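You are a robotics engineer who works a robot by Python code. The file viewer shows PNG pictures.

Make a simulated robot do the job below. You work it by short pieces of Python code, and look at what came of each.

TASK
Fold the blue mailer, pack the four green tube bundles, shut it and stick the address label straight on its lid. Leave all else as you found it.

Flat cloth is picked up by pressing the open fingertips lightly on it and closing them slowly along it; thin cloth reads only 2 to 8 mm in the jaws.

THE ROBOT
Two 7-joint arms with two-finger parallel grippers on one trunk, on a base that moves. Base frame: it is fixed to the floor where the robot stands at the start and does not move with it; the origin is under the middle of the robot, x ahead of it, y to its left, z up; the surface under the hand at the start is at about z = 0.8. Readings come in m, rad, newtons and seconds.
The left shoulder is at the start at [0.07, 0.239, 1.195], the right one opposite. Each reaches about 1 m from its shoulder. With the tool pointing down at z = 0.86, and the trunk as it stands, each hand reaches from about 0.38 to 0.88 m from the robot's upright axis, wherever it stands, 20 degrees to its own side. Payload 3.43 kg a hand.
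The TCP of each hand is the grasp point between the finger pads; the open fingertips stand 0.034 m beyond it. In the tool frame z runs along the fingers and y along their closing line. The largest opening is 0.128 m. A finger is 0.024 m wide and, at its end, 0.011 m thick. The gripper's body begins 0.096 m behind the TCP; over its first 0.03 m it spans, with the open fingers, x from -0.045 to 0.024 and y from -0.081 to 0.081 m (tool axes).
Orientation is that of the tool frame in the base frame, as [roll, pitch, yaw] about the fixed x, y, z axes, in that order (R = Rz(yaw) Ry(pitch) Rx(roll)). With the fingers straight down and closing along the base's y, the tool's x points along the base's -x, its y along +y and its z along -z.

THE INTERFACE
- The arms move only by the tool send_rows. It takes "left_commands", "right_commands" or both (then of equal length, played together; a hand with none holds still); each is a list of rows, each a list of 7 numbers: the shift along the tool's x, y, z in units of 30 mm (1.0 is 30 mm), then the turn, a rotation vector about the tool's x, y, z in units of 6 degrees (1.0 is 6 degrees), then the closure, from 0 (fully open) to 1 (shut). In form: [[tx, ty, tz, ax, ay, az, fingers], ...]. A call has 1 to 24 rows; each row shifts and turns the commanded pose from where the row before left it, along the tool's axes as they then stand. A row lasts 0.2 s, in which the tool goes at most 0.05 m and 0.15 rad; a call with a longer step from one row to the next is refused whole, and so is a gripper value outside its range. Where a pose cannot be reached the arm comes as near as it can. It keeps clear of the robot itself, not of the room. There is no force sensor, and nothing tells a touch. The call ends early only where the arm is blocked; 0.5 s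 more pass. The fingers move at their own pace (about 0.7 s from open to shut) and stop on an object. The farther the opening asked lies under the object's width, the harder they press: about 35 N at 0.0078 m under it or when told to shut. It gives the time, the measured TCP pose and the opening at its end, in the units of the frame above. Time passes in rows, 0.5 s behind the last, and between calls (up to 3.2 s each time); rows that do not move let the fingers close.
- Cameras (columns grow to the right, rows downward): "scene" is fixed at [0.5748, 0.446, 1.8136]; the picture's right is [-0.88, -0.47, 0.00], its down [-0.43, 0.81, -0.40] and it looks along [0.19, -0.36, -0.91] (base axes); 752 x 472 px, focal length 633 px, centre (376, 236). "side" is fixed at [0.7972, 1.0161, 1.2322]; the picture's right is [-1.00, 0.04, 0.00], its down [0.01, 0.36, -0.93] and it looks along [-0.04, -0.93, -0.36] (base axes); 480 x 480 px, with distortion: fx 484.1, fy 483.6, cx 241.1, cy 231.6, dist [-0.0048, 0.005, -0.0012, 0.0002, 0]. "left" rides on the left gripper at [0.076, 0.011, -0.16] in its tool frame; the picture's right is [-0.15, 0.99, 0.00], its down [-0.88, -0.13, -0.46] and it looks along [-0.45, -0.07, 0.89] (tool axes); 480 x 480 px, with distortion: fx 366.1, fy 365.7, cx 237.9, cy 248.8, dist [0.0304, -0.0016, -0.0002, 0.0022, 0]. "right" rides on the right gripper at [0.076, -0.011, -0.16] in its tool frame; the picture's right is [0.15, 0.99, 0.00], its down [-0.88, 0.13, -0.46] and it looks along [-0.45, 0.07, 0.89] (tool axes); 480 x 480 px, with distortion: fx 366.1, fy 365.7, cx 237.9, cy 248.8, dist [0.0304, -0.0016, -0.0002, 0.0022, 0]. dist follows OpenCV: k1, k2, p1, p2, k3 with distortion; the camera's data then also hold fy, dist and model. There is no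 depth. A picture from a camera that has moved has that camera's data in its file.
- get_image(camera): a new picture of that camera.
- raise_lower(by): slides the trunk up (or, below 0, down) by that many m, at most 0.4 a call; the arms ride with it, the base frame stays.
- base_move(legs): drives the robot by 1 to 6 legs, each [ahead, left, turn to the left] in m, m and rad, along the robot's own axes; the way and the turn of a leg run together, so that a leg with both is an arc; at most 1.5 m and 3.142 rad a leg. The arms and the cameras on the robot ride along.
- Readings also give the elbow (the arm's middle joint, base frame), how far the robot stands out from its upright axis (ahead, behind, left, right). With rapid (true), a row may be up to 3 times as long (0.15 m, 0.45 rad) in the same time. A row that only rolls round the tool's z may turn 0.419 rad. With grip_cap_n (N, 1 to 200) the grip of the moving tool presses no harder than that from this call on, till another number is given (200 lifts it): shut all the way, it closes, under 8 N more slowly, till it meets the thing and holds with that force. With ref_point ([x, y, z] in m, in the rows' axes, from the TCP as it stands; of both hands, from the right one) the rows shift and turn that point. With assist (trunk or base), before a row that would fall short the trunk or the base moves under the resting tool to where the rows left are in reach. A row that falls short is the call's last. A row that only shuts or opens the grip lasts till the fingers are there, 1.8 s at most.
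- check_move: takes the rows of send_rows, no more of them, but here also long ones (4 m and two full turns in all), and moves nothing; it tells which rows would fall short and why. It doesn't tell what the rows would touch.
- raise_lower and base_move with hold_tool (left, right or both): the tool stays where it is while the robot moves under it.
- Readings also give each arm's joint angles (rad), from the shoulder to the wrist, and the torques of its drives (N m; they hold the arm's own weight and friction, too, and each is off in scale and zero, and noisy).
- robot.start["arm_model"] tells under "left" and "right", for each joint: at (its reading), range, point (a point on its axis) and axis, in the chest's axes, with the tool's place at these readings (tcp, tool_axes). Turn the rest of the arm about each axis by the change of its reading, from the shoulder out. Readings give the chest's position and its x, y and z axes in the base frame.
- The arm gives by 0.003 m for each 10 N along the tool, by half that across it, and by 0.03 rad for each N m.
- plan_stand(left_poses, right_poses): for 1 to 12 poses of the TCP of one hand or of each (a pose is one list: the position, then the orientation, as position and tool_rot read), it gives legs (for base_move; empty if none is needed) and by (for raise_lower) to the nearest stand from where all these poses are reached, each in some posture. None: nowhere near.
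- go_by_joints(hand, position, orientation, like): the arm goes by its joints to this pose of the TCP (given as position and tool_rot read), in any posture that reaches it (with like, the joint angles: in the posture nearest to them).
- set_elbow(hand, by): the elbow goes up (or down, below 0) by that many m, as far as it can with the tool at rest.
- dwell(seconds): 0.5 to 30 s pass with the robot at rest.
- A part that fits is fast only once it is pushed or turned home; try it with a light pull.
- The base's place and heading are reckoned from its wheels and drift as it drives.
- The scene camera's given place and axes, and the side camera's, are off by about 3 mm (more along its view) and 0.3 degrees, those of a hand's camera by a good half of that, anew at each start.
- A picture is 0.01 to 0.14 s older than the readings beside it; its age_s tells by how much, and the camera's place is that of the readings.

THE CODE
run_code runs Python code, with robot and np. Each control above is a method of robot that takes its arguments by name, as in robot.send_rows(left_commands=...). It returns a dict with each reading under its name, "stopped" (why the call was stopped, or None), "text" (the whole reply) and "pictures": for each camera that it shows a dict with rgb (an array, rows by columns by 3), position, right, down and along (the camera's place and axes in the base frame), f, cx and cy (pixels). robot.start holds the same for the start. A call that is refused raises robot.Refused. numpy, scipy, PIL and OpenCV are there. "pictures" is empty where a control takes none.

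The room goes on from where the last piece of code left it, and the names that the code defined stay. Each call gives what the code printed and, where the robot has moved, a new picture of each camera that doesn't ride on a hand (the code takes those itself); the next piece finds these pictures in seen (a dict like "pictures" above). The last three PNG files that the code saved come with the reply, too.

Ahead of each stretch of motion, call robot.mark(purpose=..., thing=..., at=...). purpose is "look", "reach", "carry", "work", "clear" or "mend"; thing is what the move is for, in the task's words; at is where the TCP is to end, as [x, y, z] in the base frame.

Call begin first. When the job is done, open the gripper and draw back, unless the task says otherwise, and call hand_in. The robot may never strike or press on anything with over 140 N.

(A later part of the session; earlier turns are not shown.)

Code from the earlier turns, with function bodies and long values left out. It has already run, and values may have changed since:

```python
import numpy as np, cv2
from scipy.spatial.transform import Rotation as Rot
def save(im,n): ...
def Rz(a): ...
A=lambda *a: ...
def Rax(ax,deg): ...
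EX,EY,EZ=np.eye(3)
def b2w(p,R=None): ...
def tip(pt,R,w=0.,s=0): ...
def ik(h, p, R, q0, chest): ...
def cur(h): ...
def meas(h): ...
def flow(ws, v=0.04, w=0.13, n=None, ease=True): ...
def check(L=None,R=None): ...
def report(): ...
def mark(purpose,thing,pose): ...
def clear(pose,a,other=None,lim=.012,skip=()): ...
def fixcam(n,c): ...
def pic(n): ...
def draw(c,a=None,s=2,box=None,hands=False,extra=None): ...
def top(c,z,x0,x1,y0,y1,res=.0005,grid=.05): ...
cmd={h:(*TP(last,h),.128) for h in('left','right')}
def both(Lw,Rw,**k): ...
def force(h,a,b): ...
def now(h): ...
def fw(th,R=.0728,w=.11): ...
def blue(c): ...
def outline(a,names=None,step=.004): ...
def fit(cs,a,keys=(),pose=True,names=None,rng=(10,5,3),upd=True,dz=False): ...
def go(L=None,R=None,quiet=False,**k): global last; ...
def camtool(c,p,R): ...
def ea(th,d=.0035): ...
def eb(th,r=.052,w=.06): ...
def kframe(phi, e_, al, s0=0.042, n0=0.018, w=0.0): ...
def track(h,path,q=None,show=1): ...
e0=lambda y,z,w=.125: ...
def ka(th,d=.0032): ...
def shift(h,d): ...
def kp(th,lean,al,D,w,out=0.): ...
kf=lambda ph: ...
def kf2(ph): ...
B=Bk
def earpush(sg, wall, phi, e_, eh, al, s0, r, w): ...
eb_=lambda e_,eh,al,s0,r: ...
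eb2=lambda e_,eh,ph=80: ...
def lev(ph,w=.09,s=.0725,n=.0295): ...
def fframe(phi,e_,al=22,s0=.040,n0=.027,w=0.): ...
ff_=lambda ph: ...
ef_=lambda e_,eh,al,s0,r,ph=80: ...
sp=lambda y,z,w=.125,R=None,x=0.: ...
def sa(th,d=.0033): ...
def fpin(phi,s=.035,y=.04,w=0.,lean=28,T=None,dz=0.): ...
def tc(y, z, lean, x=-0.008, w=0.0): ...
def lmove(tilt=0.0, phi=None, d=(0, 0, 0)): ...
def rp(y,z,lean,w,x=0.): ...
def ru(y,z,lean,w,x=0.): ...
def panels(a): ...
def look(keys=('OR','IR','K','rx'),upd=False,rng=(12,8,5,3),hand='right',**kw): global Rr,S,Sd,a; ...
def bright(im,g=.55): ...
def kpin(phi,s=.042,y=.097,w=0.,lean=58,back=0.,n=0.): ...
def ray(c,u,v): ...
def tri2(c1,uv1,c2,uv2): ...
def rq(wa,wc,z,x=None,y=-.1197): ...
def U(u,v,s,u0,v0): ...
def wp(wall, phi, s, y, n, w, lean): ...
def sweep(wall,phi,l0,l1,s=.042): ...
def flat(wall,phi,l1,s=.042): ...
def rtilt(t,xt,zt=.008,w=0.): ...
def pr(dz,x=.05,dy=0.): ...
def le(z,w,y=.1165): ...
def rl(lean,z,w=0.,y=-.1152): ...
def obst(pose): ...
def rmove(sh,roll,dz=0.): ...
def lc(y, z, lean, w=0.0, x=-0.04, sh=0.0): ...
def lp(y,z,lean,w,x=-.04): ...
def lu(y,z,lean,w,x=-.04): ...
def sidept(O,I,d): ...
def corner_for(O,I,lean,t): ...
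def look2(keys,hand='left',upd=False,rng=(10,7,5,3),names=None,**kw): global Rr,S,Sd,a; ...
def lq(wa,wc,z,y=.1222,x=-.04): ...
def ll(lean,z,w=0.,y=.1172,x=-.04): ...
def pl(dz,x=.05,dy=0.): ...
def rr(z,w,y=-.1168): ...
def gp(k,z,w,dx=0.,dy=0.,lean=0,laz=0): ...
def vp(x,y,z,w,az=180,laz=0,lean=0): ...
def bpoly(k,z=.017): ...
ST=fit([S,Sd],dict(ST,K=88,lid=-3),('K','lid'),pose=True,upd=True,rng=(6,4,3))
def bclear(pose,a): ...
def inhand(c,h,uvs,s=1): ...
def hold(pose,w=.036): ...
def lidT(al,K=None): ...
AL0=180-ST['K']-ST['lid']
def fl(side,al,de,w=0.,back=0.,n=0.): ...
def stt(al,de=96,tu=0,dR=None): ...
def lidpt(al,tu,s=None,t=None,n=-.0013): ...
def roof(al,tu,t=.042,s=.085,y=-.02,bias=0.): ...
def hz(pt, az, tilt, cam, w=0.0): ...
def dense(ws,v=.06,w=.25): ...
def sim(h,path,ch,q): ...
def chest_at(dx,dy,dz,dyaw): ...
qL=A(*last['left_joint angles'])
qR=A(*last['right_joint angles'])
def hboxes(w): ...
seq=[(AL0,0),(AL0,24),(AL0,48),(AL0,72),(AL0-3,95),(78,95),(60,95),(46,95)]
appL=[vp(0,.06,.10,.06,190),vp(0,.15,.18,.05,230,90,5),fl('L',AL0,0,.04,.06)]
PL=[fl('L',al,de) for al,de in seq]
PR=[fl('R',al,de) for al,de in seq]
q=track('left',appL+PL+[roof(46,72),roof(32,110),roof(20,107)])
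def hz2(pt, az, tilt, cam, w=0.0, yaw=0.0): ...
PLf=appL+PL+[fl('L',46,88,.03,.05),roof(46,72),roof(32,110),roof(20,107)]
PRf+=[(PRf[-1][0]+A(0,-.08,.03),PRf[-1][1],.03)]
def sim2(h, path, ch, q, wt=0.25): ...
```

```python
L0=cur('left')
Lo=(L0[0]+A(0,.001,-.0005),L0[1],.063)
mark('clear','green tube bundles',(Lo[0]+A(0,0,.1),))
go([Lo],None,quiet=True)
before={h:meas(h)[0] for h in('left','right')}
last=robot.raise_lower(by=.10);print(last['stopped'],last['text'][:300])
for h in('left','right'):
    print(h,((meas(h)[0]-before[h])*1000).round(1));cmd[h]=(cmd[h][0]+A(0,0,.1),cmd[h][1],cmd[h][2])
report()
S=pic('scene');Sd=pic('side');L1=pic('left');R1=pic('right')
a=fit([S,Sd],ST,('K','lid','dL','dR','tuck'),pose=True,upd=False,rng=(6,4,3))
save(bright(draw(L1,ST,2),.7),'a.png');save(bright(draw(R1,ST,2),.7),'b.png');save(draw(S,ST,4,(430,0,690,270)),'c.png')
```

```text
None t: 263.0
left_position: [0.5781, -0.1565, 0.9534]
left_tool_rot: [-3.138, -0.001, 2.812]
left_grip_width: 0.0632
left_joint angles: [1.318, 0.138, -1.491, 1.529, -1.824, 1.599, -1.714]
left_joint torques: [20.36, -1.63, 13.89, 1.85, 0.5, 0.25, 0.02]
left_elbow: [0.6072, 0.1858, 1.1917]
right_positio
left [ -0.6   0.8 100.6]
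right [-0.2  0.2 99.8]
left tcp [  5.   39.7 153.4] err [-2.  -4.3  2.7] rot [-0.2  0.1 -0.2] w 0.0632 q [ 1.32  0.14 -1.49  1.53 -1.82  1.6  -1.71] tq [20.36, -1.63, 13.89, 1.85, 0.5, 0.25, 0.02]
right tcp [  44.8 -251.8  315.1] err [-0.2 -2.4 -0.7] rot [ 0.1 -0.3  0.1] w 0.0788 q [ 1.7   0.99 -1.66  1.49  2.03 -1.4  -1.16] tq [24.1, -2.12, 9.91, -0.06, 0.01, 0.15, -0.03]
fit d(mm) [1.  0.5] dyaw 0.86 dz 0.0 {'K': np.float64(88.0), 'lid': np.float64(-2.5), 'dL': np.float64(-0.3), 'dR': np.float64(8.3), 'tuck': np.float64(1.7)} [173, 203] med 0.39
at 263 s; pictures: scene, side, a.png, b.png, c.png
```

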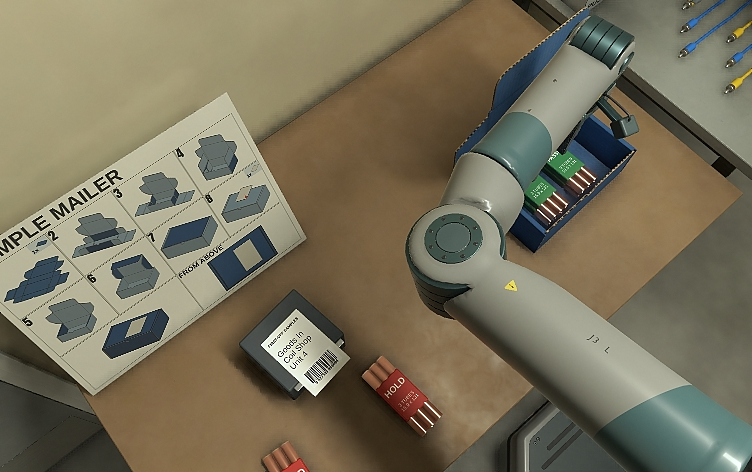

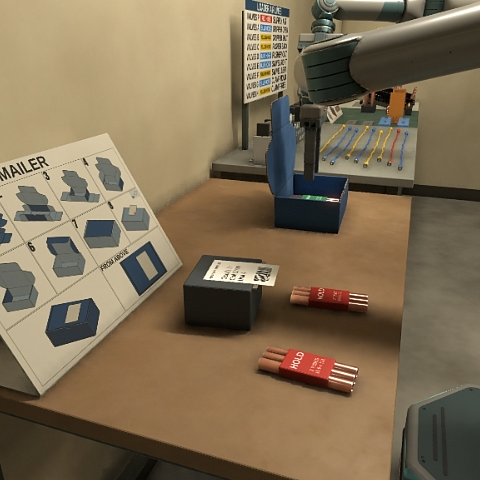

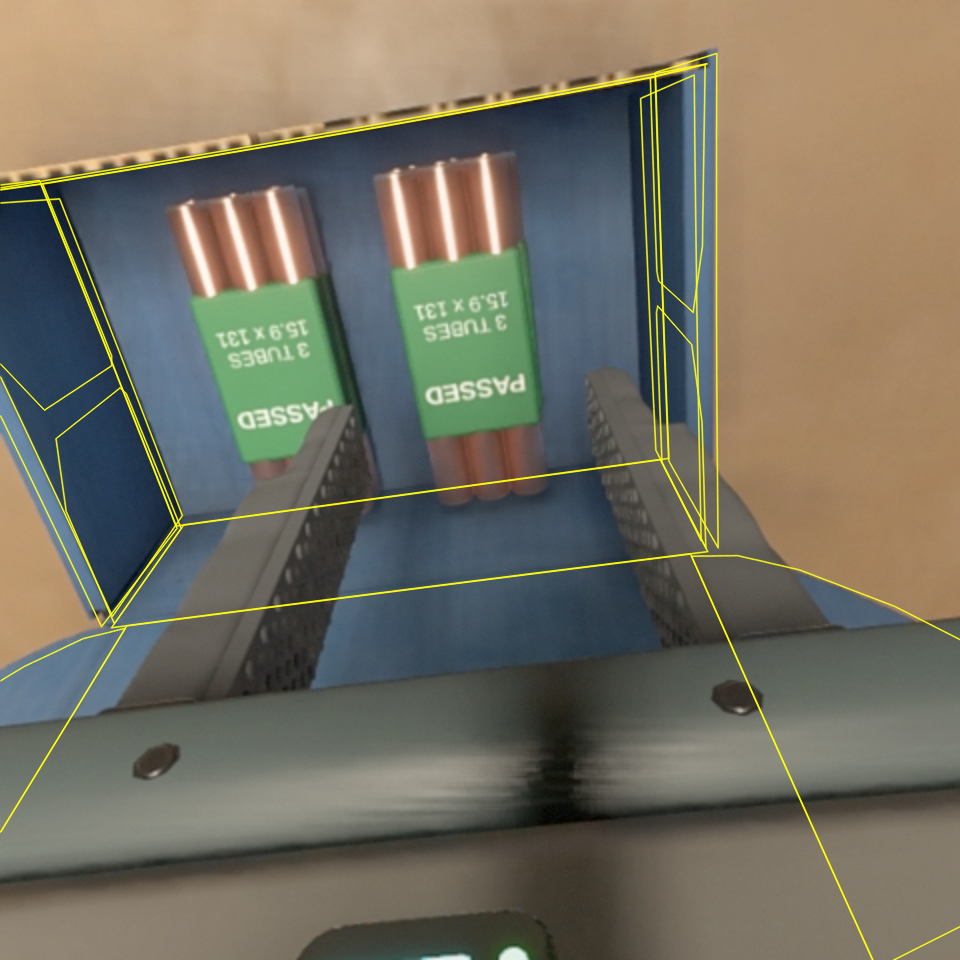

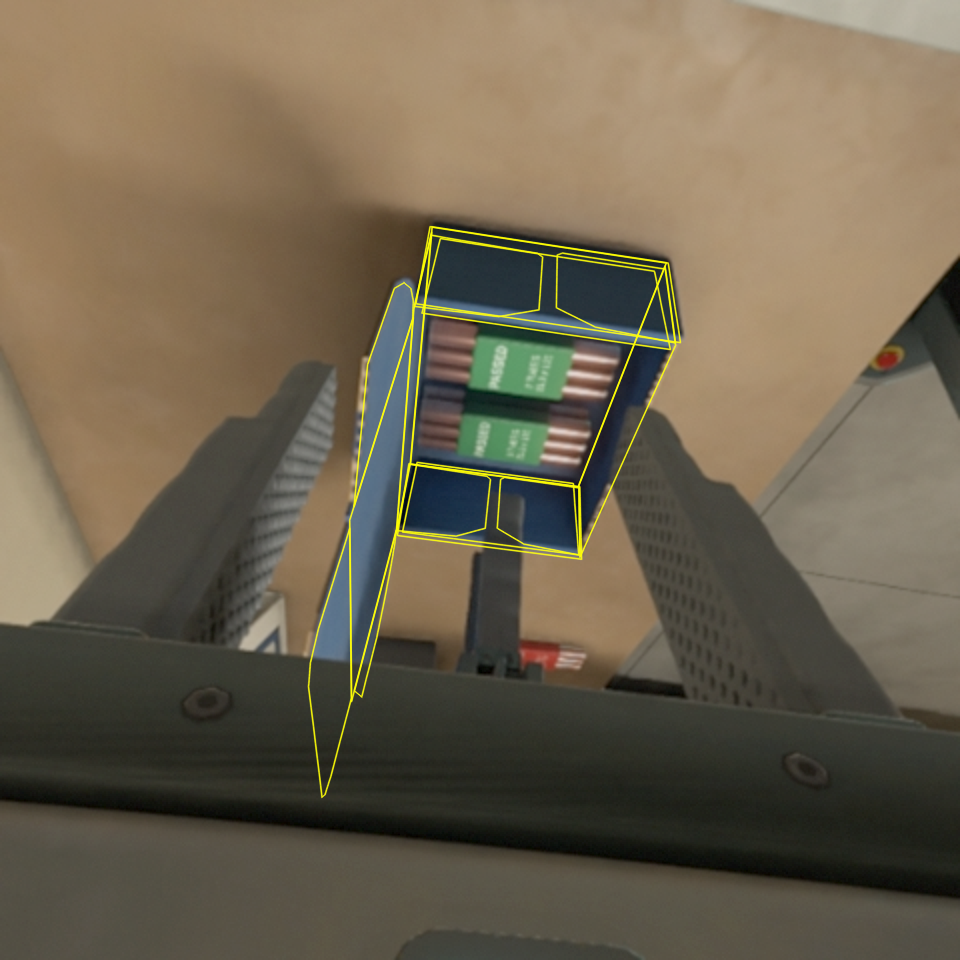

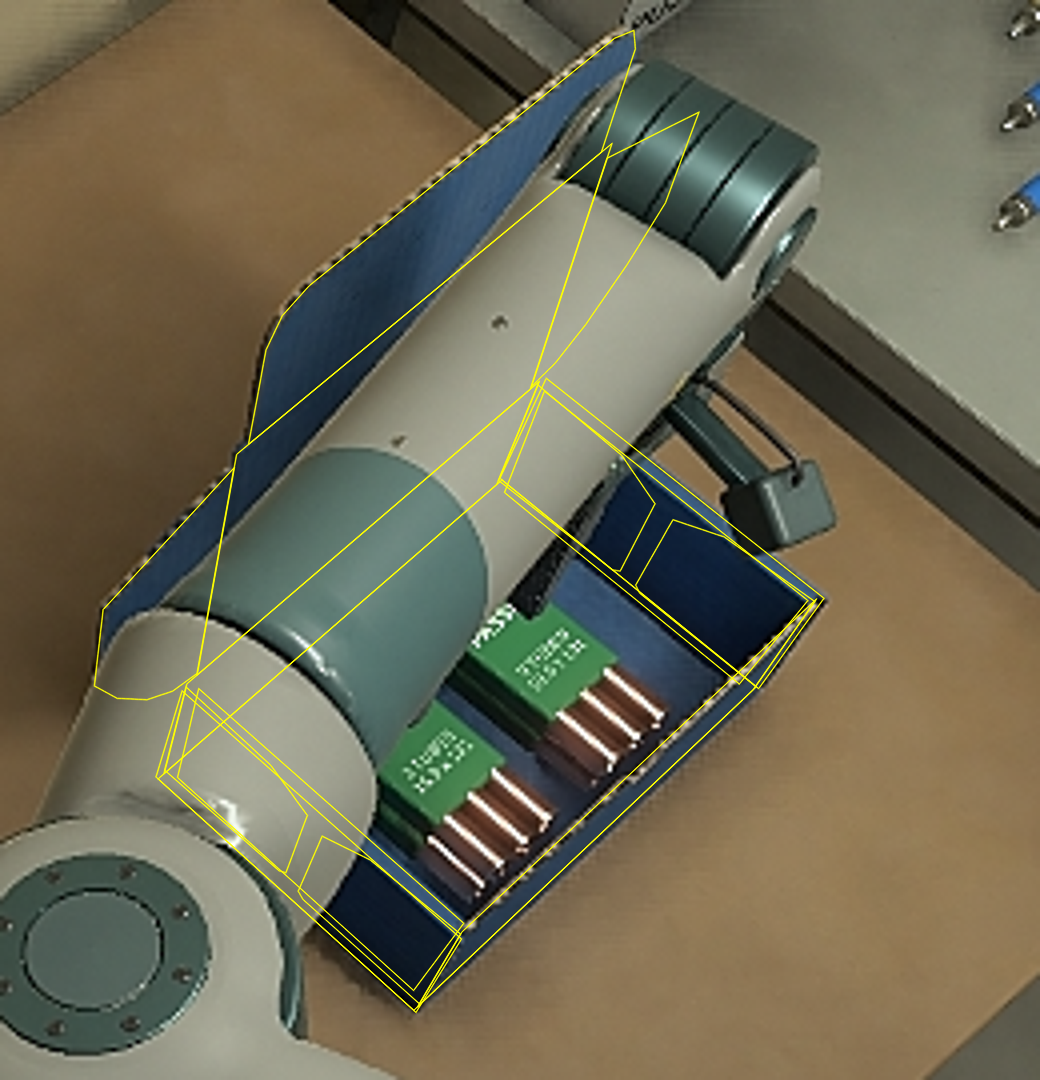

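```python
OFF=A(0,.0028,0)
def of(p,d=None): return (p[0]+(OFF if d is None else d),p[1],p[2])
L0=cur('left');R0=cur('right')
Lw=flow([L0,vp(-.004,.09,.17,.058,205,90,2),vp(.01,.155,.228,.048,245,90,6),vp(.06,.16,.243,.044,266,80,8),of(fl('L',AL0,0,.04,.05)),of(fl('L',AL0,0,.034,.0))],v=.04,w=.135)
Rw=flow([R0,of(fl('R',AL0,0,.05,.085)),of(fl('R',AL0,0,.04,.05)),of(fl('R',AL0,0,.034,0))],n=len(Lw)-3);Rw=[R0]*3+Rw
for p,q in zip(Lw,Rw): print((p[0]*1000).round(),clear(p,ST,q,lim=.02),(q[0]*1000).round(),clear(q,ST,lim=.02))
t=check(Lw[-1:]+PLf[3:],Rw[-1:]+PRf)
t=check(Lw,Rw)
```

```text
[  4.  53. 161.] {'hand': ('body', 212), 'zmin': np.float64(126.8)} [  45. -249.  316.] {'zmin': np.float64(279.9)}
[ -0.  67. 178.] {'hand': ('body', 225), 'zmin': np.float64(142.9)} [  45. -249.  316.] {'zmin': np.float64(279.9)}
[ -3.  80. 193.] {'hand': ('body', 239), 'zmin': np.float64(157.7)} [  45. -249.  316.] {'zmin': np.float64(279.9)}
[ -4.  94. 206.] {'hand': ('body', 249), 'zmin': np.float64(170.8)} [  54. -245.  312.] {'zmin': np.float64(275.5)}
[ -3. 108. 219.] {'hand': ('body', 260), 'zmin': np.float64(183.0)} [  68. -237.  304.] {'zmin': np.float64(267.2)}
[ -2. 123. 231.] {'hand': ('body', 275), 'zmin': np.float64(194.6)} [  79. -229.  295.] {'zmin': np.float64(258.0)}
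[  1. 138. 242.] {'hand': ('cam', 281), 'zmin': np.float64(205.5)} [  87. -222.  286.] {'zmin': np.float64(248.0)}
[  4. 150. 252.] {'hand': ('cam', 283), 'zmin': np.float64(215.1)} [  92. -214.  275.] {'zmin': np.float64(237.4)}
[  9. 157. 260.] {'hand': ('cam', 282), 'zmin': np.float64(223.2)} [  93. -206.  265.] {'zmin': np.float64(226.4)}
[ 16. 161. 267.] {'hand': ('cam', 279), 'zmin': np.float64(230.5)} [  93. -199.  252.] {'zmin': np.float64(213.9)}
[ 33. 163. 273.] {'hand': ('cam', 281), 'zmin': np.float64(237.5)} [  91. -191.  238.] {'zmin': np.float64(200.6)}
[ 56. 165. 277.] {'hand': ('cam', 286), 'zmin': np.float64(240.9)} [  90. -184.  225.] {'dR': ('tip-', np.float64(19.2)), 'zmin': np.float64(187.8)}
[ 92. 161. 265.] {'hand': ('cam', 280), 'zmin': np.float64(227.8)} [  89. -177.  213.] {'dR': ('tip-', np.float64(18.3)), 'zmin': np.float64(175.0)}
[ 92. 155. 234.] {'dL': ('tip+', np.float64(16.9)), 'hand': ('cam', 261), 'zmin': np.float64(196.6)} [  88. -169.  200.] {'dR': ('tip-', np.float64(17.4)), 'zmin': np.float64(162.1)}
[ 89. 153. 213.] {'dL': ('tip-', np.float64(17.0)), 'hand': ('cam', 251), 'zmin': np.float64(175.6)} [  88. -166.  194.] {'dR': ('tip-', np.float64(17.0)), 'zmin': np.float64(156.4)}
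every row is in reach
every row is in reach
at 263 s; pictures: scene, side
```

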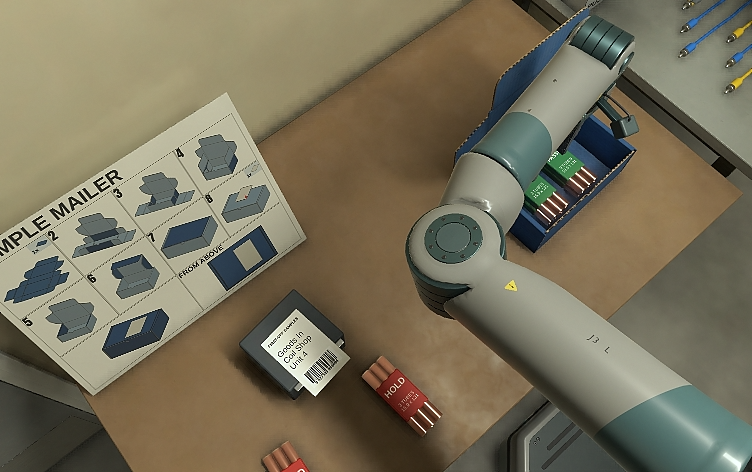

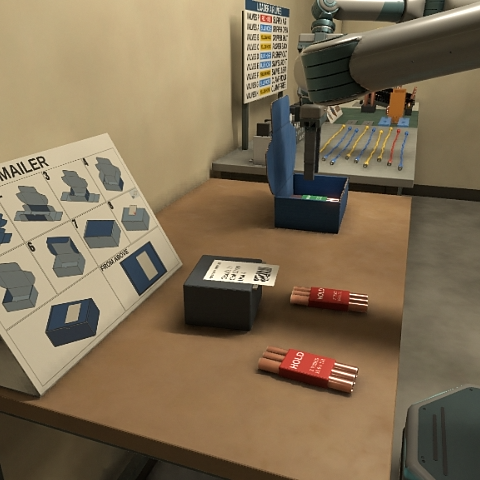

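```python
mark('reach','blue mailer dust flaps',Lw[-1])
go(Lw,Rw)
def four(a,sb=(430,0,690,270)):
    global S,Sd,L1,R1
    S=pic('scene');Sd=pic('side');L1=pic('left');R1=pic('right')
    save(np.hstack([bright(draw(c,a,2,(60,0,420,400)),.7) for c in(L1,R1)]),'a.png');save(bright(draw(Sd,a,6,(245,85,365,245)),.7),'b.png');save(draw(S,a,4,sb),'c.png')
four(ST)
for h,s_ in(('left','L'),('right','R')): print(((meas(h)[0]-fl(s_,AL0,0)[0])*1000).round(1))
```

```text
left tcp [ 87.3 150.7 215.2] err [-1.9 -2.3  2.2] rot [-0.3  0.  -0.2] w 0.0343 q [ 1.31  0.35 -1.26  1.43 -1.72  1.66 -0.48] tq [21.31, -0.98, 12.95, 1.6, 0.73, 0.15, -0.01]
right tcp [  89.3 -168.8  193.2] err [ 1.5 -3.1 -0.7] rot [ 0.2 -0.2  0.2] w 0.0338 q [ 1.46  0.79 -1.64  1.3   2.05 -1.25 -1.22] tq [27.4, 0.78, 9.46, 0.25, 0.14, 0.07, 0.04]
[-1.9  0.5  2.2]
[ 1.5 -0.3 -0.7]
at 267 s; pictures: scene, side, a.png, b.png, c.png
```

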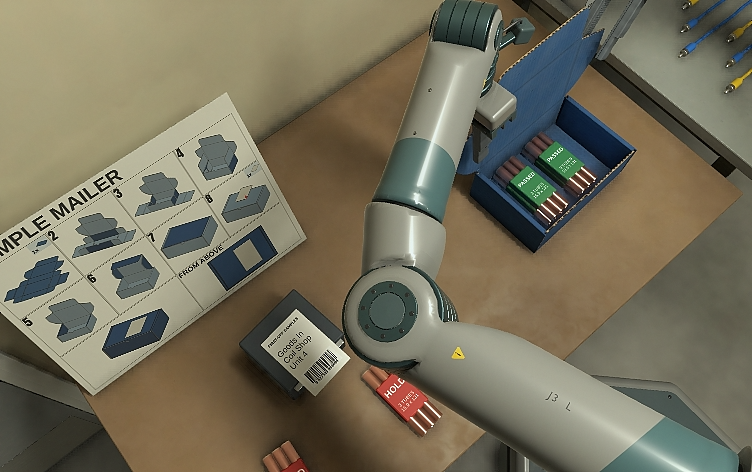

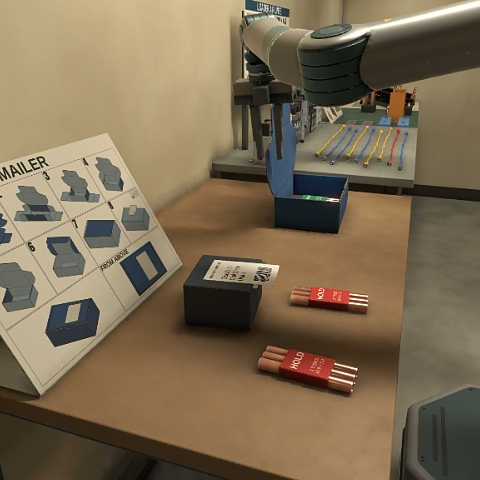

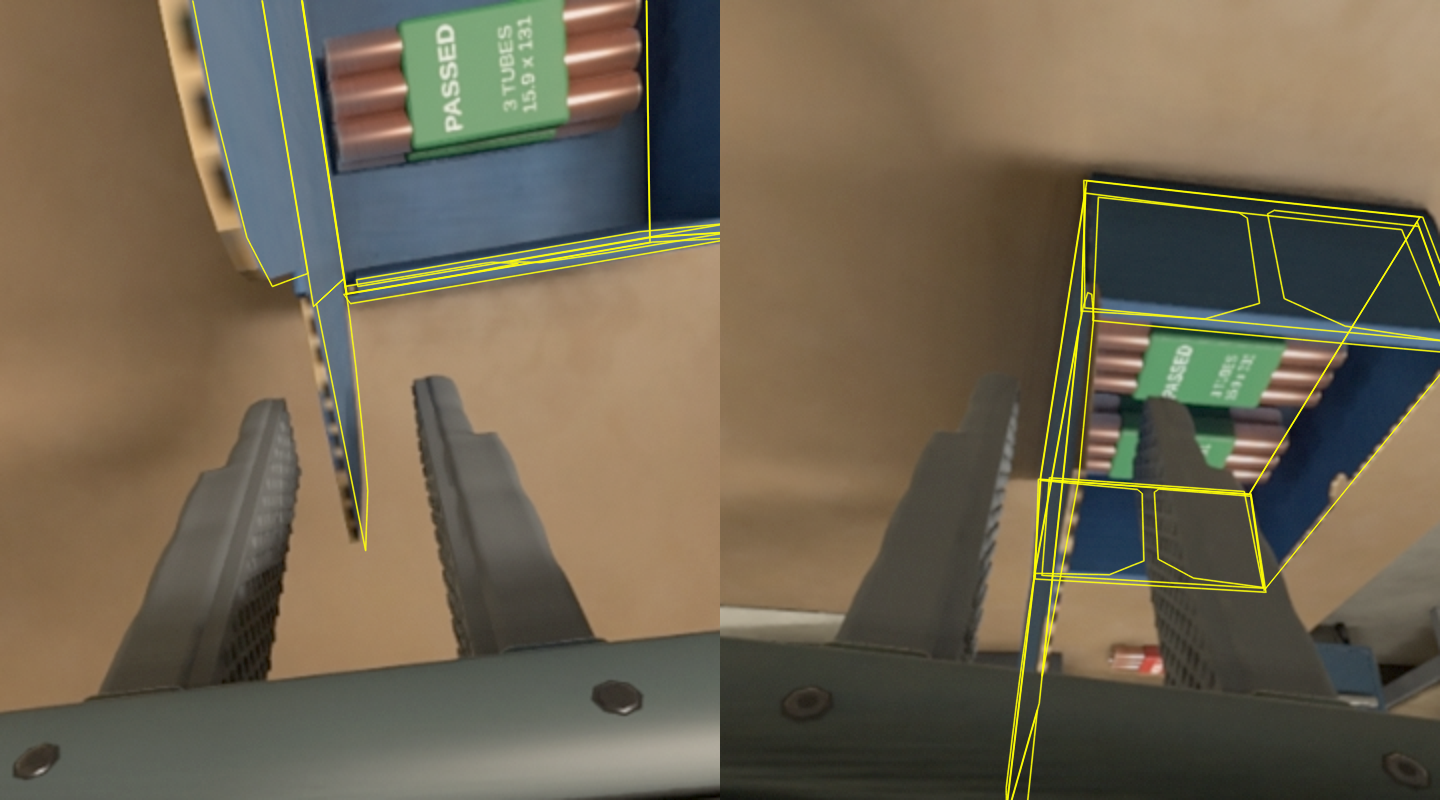

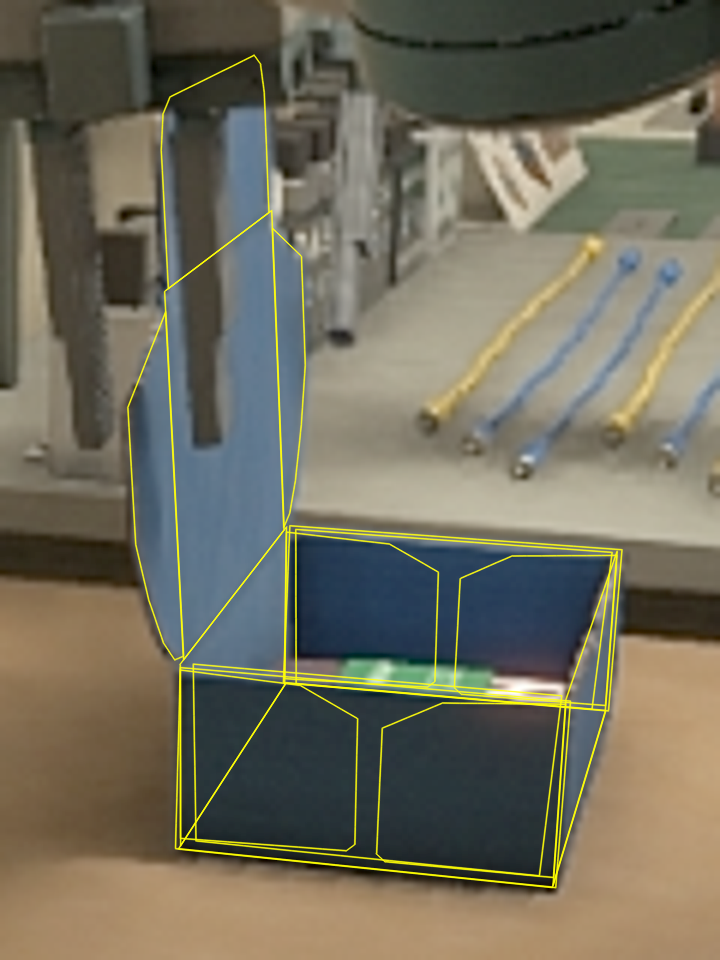

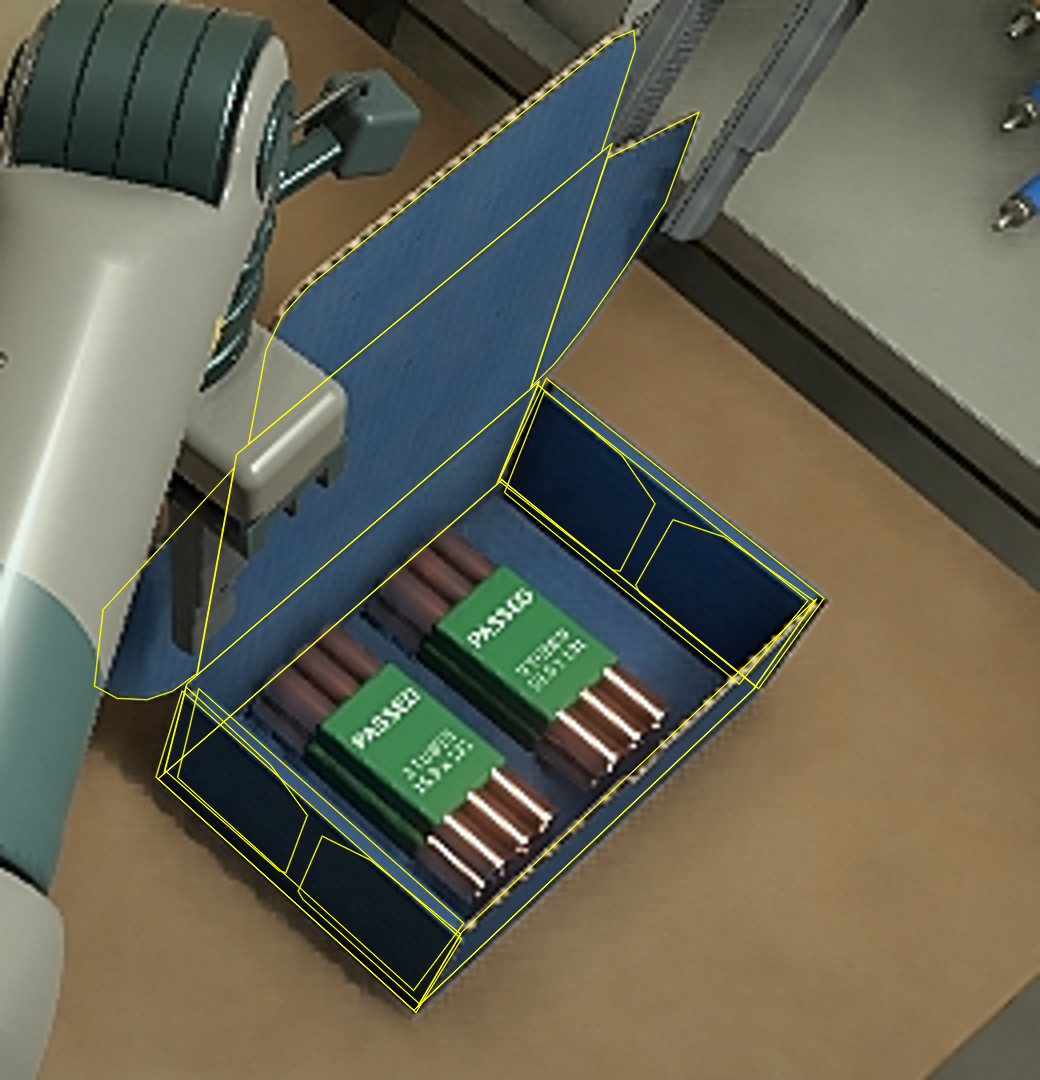

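```python
oL=A(.002,.0028,0);oR=A(-.001,.0028,0)
def both(al,de,w=0.,back=0.): return of(fl('L',al,de,w,back),oL),of(fl('R',al,de,w,back),oR)
des=[0,0,0,3,10,18,26,34,42,50,58,66,74,82,89,94,96]
ws=[.016,.004]+[0.]*15
P=[both(AL0-1.5*d/96,d,w) for d,w in zip(des,ws)]
Lw=[p[0] for p in P];Rw=[p[1] for p in P]
t=check(Lw,Rw);bl=last
if 'every row' in t:
    mark('work','blue mailer dust flaps',Lw[-1])
    go(Lw,Rw)
    print(force('left',bl,last),force('right',bl,last))
    a=stt(AL0-1.5,96);four(a)
    a=fit([S,Sd],a,('K','lid','dL'),pose=True,upd=False,rng=(6,4,3))
```

```text
every row is in reach
left tcp [ 45.1 102.2 217. ] err [-1.3 -4.7  1.6] rot [-0.1  0.1 -0.5] w 0.0019 q [ 1.34  0.25 -1.34  1.61 -1.89  1.74  1.45] tq [20.86, 0.75, 12.85, 0.34, -0.26, 0.83, 0.3]
right tcp [  24.1 -101.9  196.7] err [-0.1 -2.5 -0.4] rot [ 0.1 -0.1  0.4] w 0.0021 q [ 1.56  0.76 -1.82  2.11  0.94 -1.31  1.53] tq [22.89, 1.08, 7.69, 0.13, -0.51, -0.98, 0.03]
[-2.9 -2.8  1.4] [-2.9  2.8  5.7]
fit d(mm) [-3.7  3.7] dyaw -1.15 dz 0.0 {'K': np.float64(85.6), 'lid': np.float64(2.0), 'dL': np.float64(94.3)} [171, 220] med 0.31
at 271 s; pictures: scene, side, a.png, b.png, c.png
```

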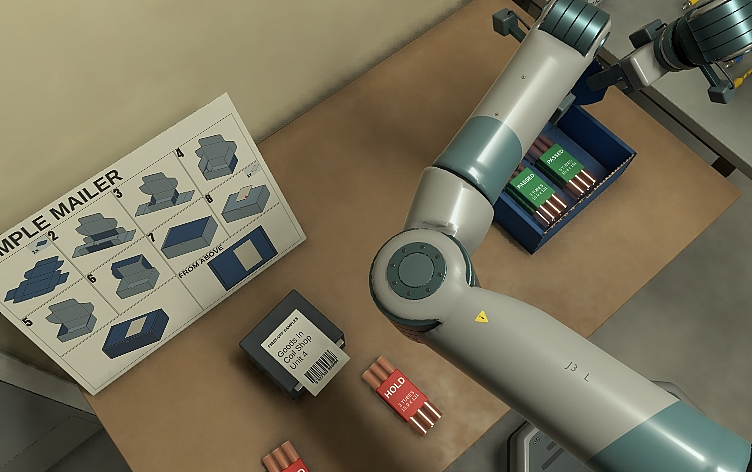

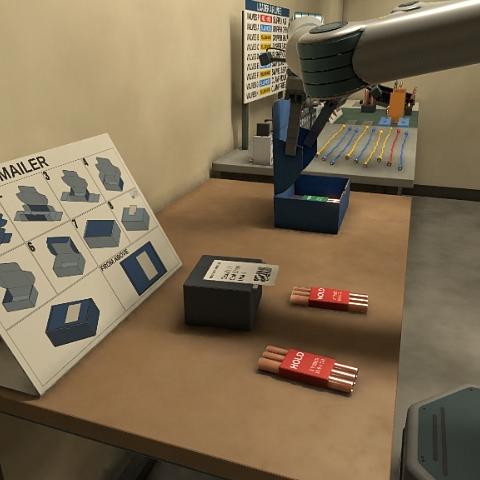

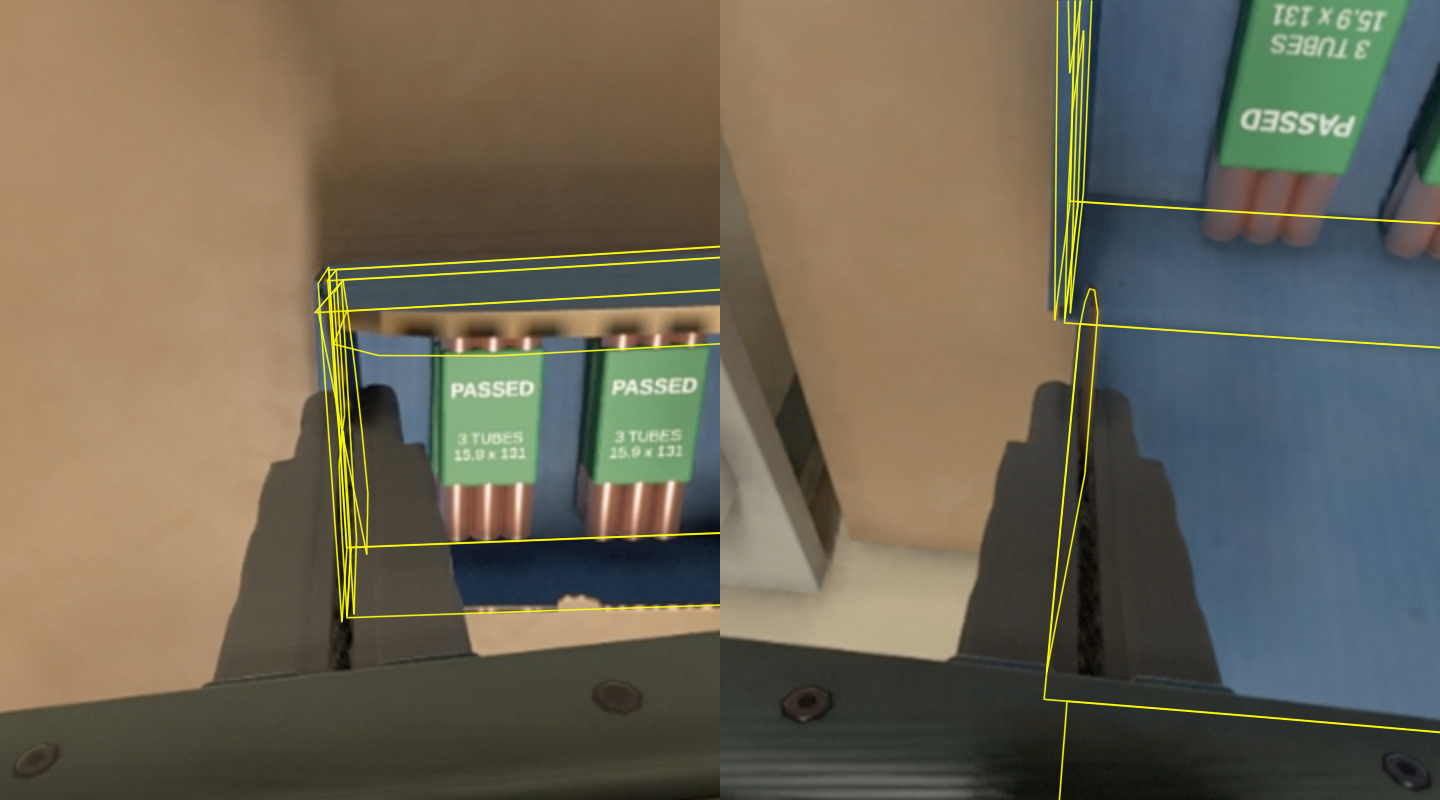

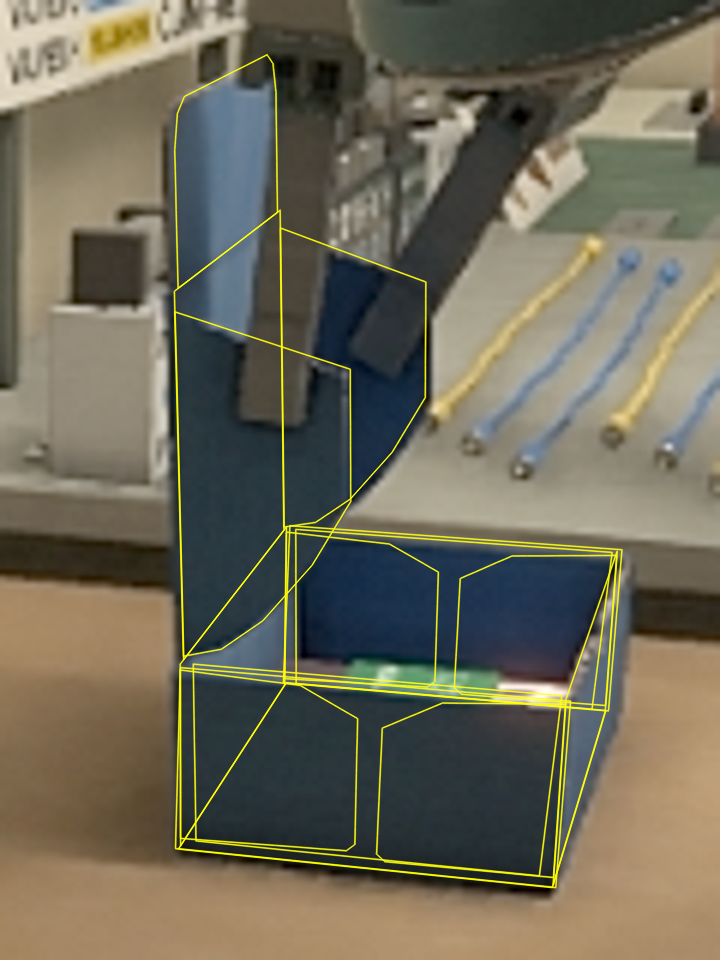

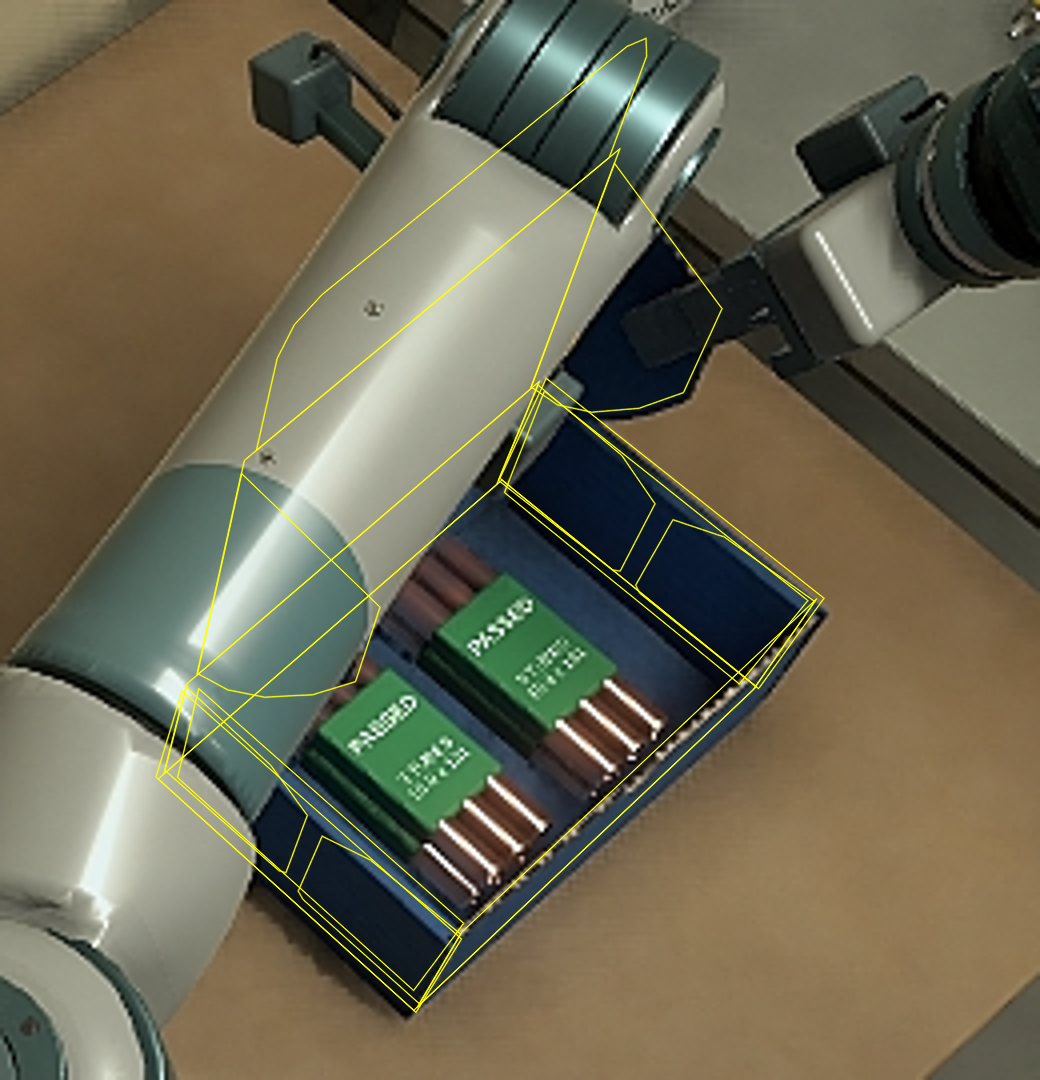

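```python
a=fit([S,Sd],a,('K','lid','dL','dR'),pose=True,upd=True,rng=(5,3))
a2=fit([S,Sd,L1,R1],a,('K','lid','dL','dR','F'),pose=True,upd=False,rng=(5,3))
ST.update(a);four(ST)
al=180-ST['K']-ST['lid'];print(al)
for h,s_ in(('left','L'),('right','R')):
    p=fl(s_,al,96);print(((meas(h)[0]-p[0])*1000).round(1),np.degrees(Rot.from_matrix(meas(h)[1]@p[1].T).as_rotvec()).round(1))
```

```text
fit d(mm) [-1.6  3.9] dyaw -0.25 dz 0.0 {'K': np.float64(86.4), 'lid': np.float64(1.3), 'dL': np.float64(94.3), 'dR': np.float64(97.0)} [130, 160] med 0.34
fit d(mm) [-0.8 -0.2] dyaw -0.93 dz -0.0 {'K': np.float64(86.0), 'lid': np.float64(1.8), 'dL': np.float64(94.1), 'dR': np.float64(95.1), 'F': np.float64(94.2)} [145, 177, 91, 0] med 0.39
92.30001185017436
[ 0.7 -5.6  2.1] [-0.1  0.7 -0.2]
[-0.5 -3.5  0.3] [0.1 0.6 0.6]
at 271 s; pictures: a.png, b.png, c.png
```

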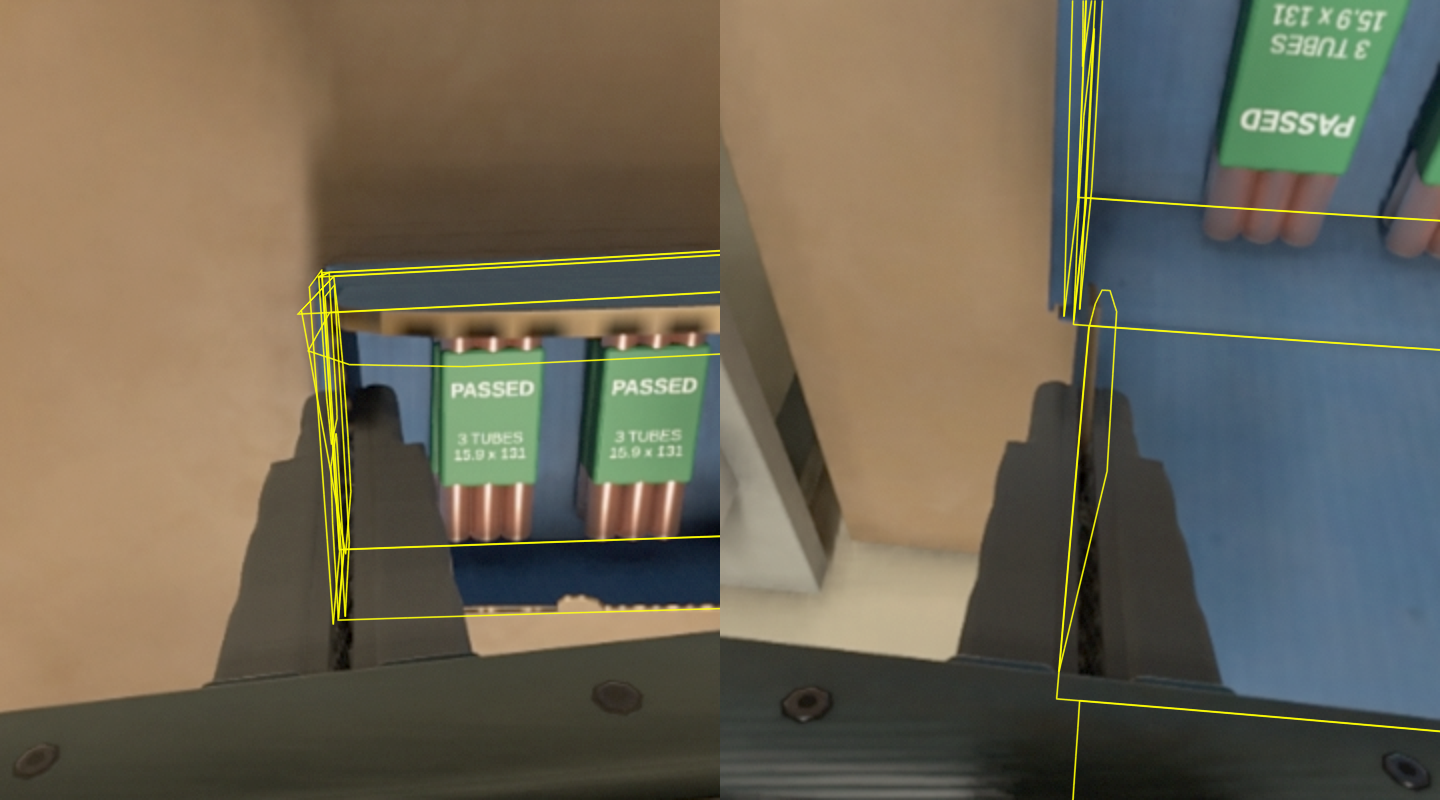

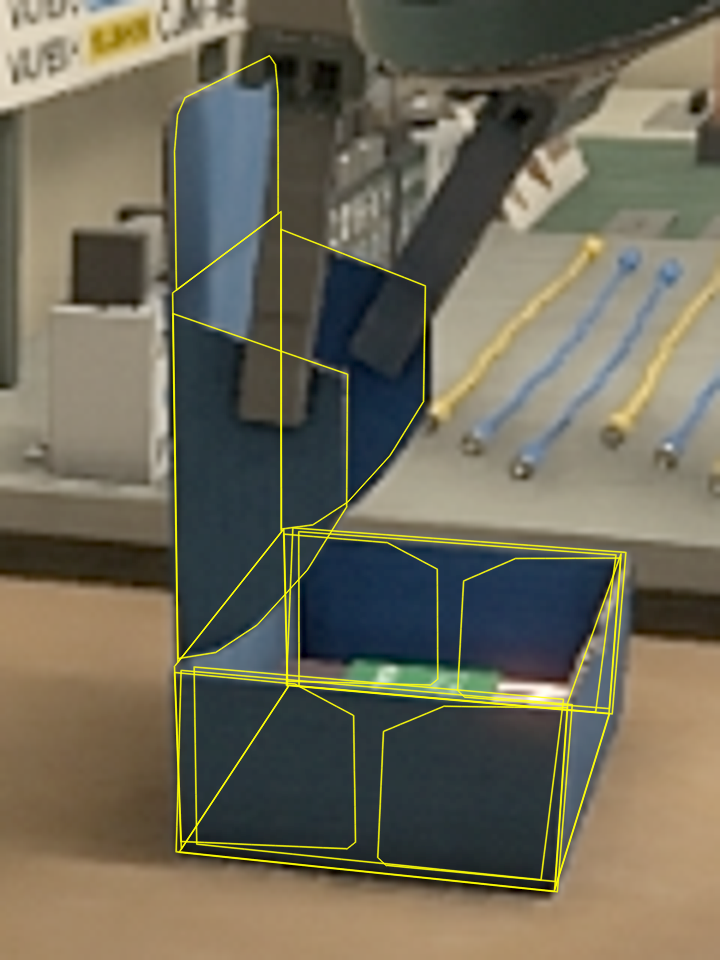

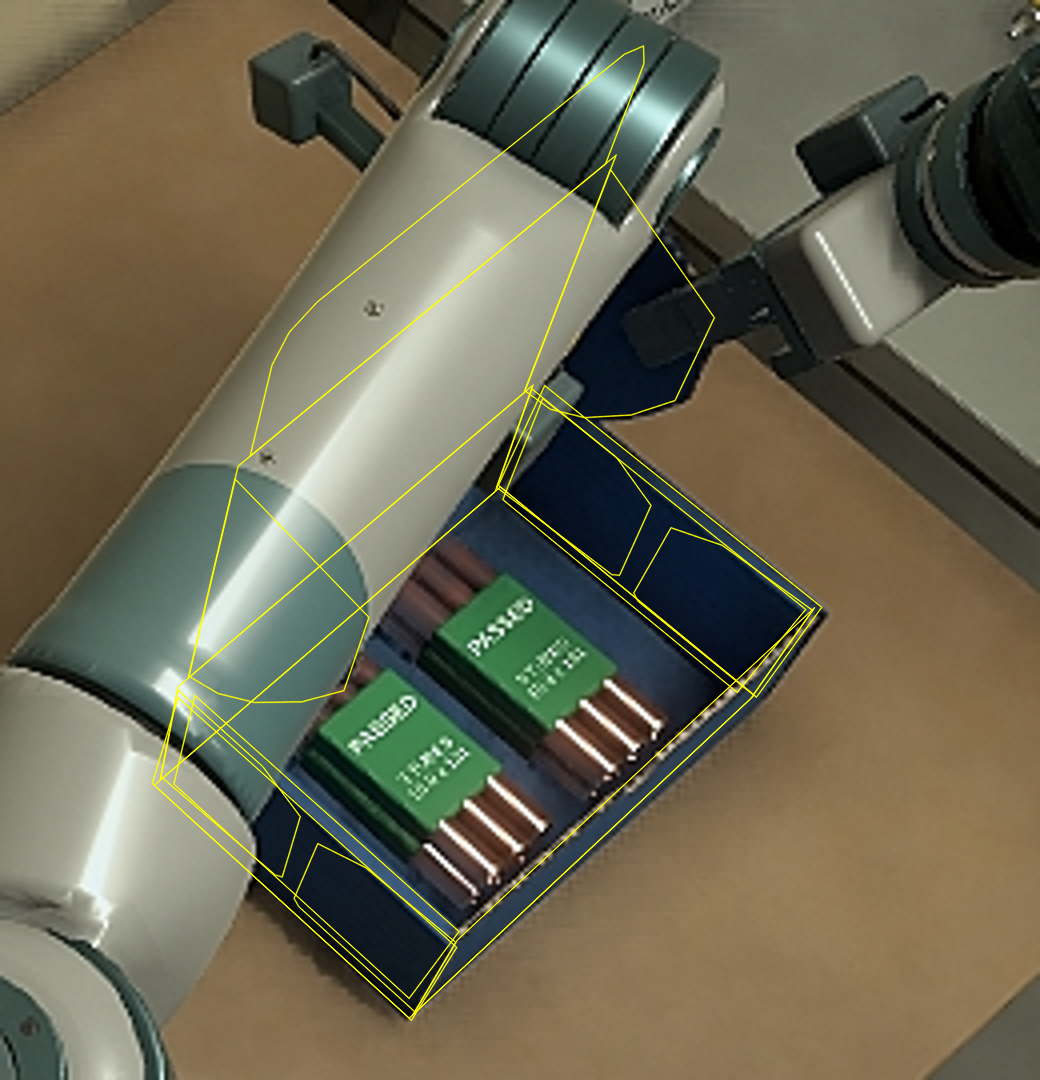

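```python
B['o']=b2w(A(0,-.003,0))
Lc,Rc=cur('left'),cur('right');AL1=92.6
def tilt(p,al):
    Q=Rax(-EY,AL1-al);c=A(.080,0,.0797);return (c+Q@(p[0]-c)+A(-.002*min(1,(AL1-al)/30),0,0),Q@p[1],p[2])
als=[90,85,79,73,67,61,55.5,50.5,47,46]
Lw=[tilt(Lc,x) for x in als];Rw=[tilt(Rc,x) for x in als]
ST['K']=88.
print((Lw[-1][0]-fl('L',46,96)[0])*1000,(Rw[-1][0]-fl('R',46,96)[0])*1000)
t=check(Lw,Rw);bl=last
if 'every row' in t:
    mark('work','blue mailer lid',Lw[-1])
    go(Lw,Rw)
    a=stt(46,96);four(a)
    a=fit([S,Sd],a,('K','lid','tuck'),pose=True,upd=False,rng=(6,4,3))
```

```text
[0.34362966 2.09315454 2.25543004] [-1.26830874  1.99980566  0.71995074]
every row is in reach
left tcp [-43.2 102.9 151.9] err [-0.3 -3.3  2.6] rot [ 0.1 -0.2 -0.1] w 0.0019 q [ 1.4   0.15 -2.03  2.18 -2.72  1.84  2.3 ] tq [18.31, -0.48, 12.19, 2.12, -0.65, 1.34, 0.18]
right tcp [ -43.2 -101.9  122.9] err [ 1.1 -1.7  1.6] rot [-0.1 -0.3  0.5] w 0.0021 q [ 1.08  0.75 -2.09  2.27 -0.55 -1.66  2.02] tq [15.37, 5.54, 3.69, 4.07, 0.19, -0.55, 0.26]
fit d(mm) [4.7 8.5] dyaw -1.21 dz 0.0 {'K': np.float64(90.5), 'lid': np.float64(41.2), 'tuck': np.float64(4.6)} [288, 355] med 0.4
at 274 s; pictures: scene, side, a.png, b.png, c.png
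```

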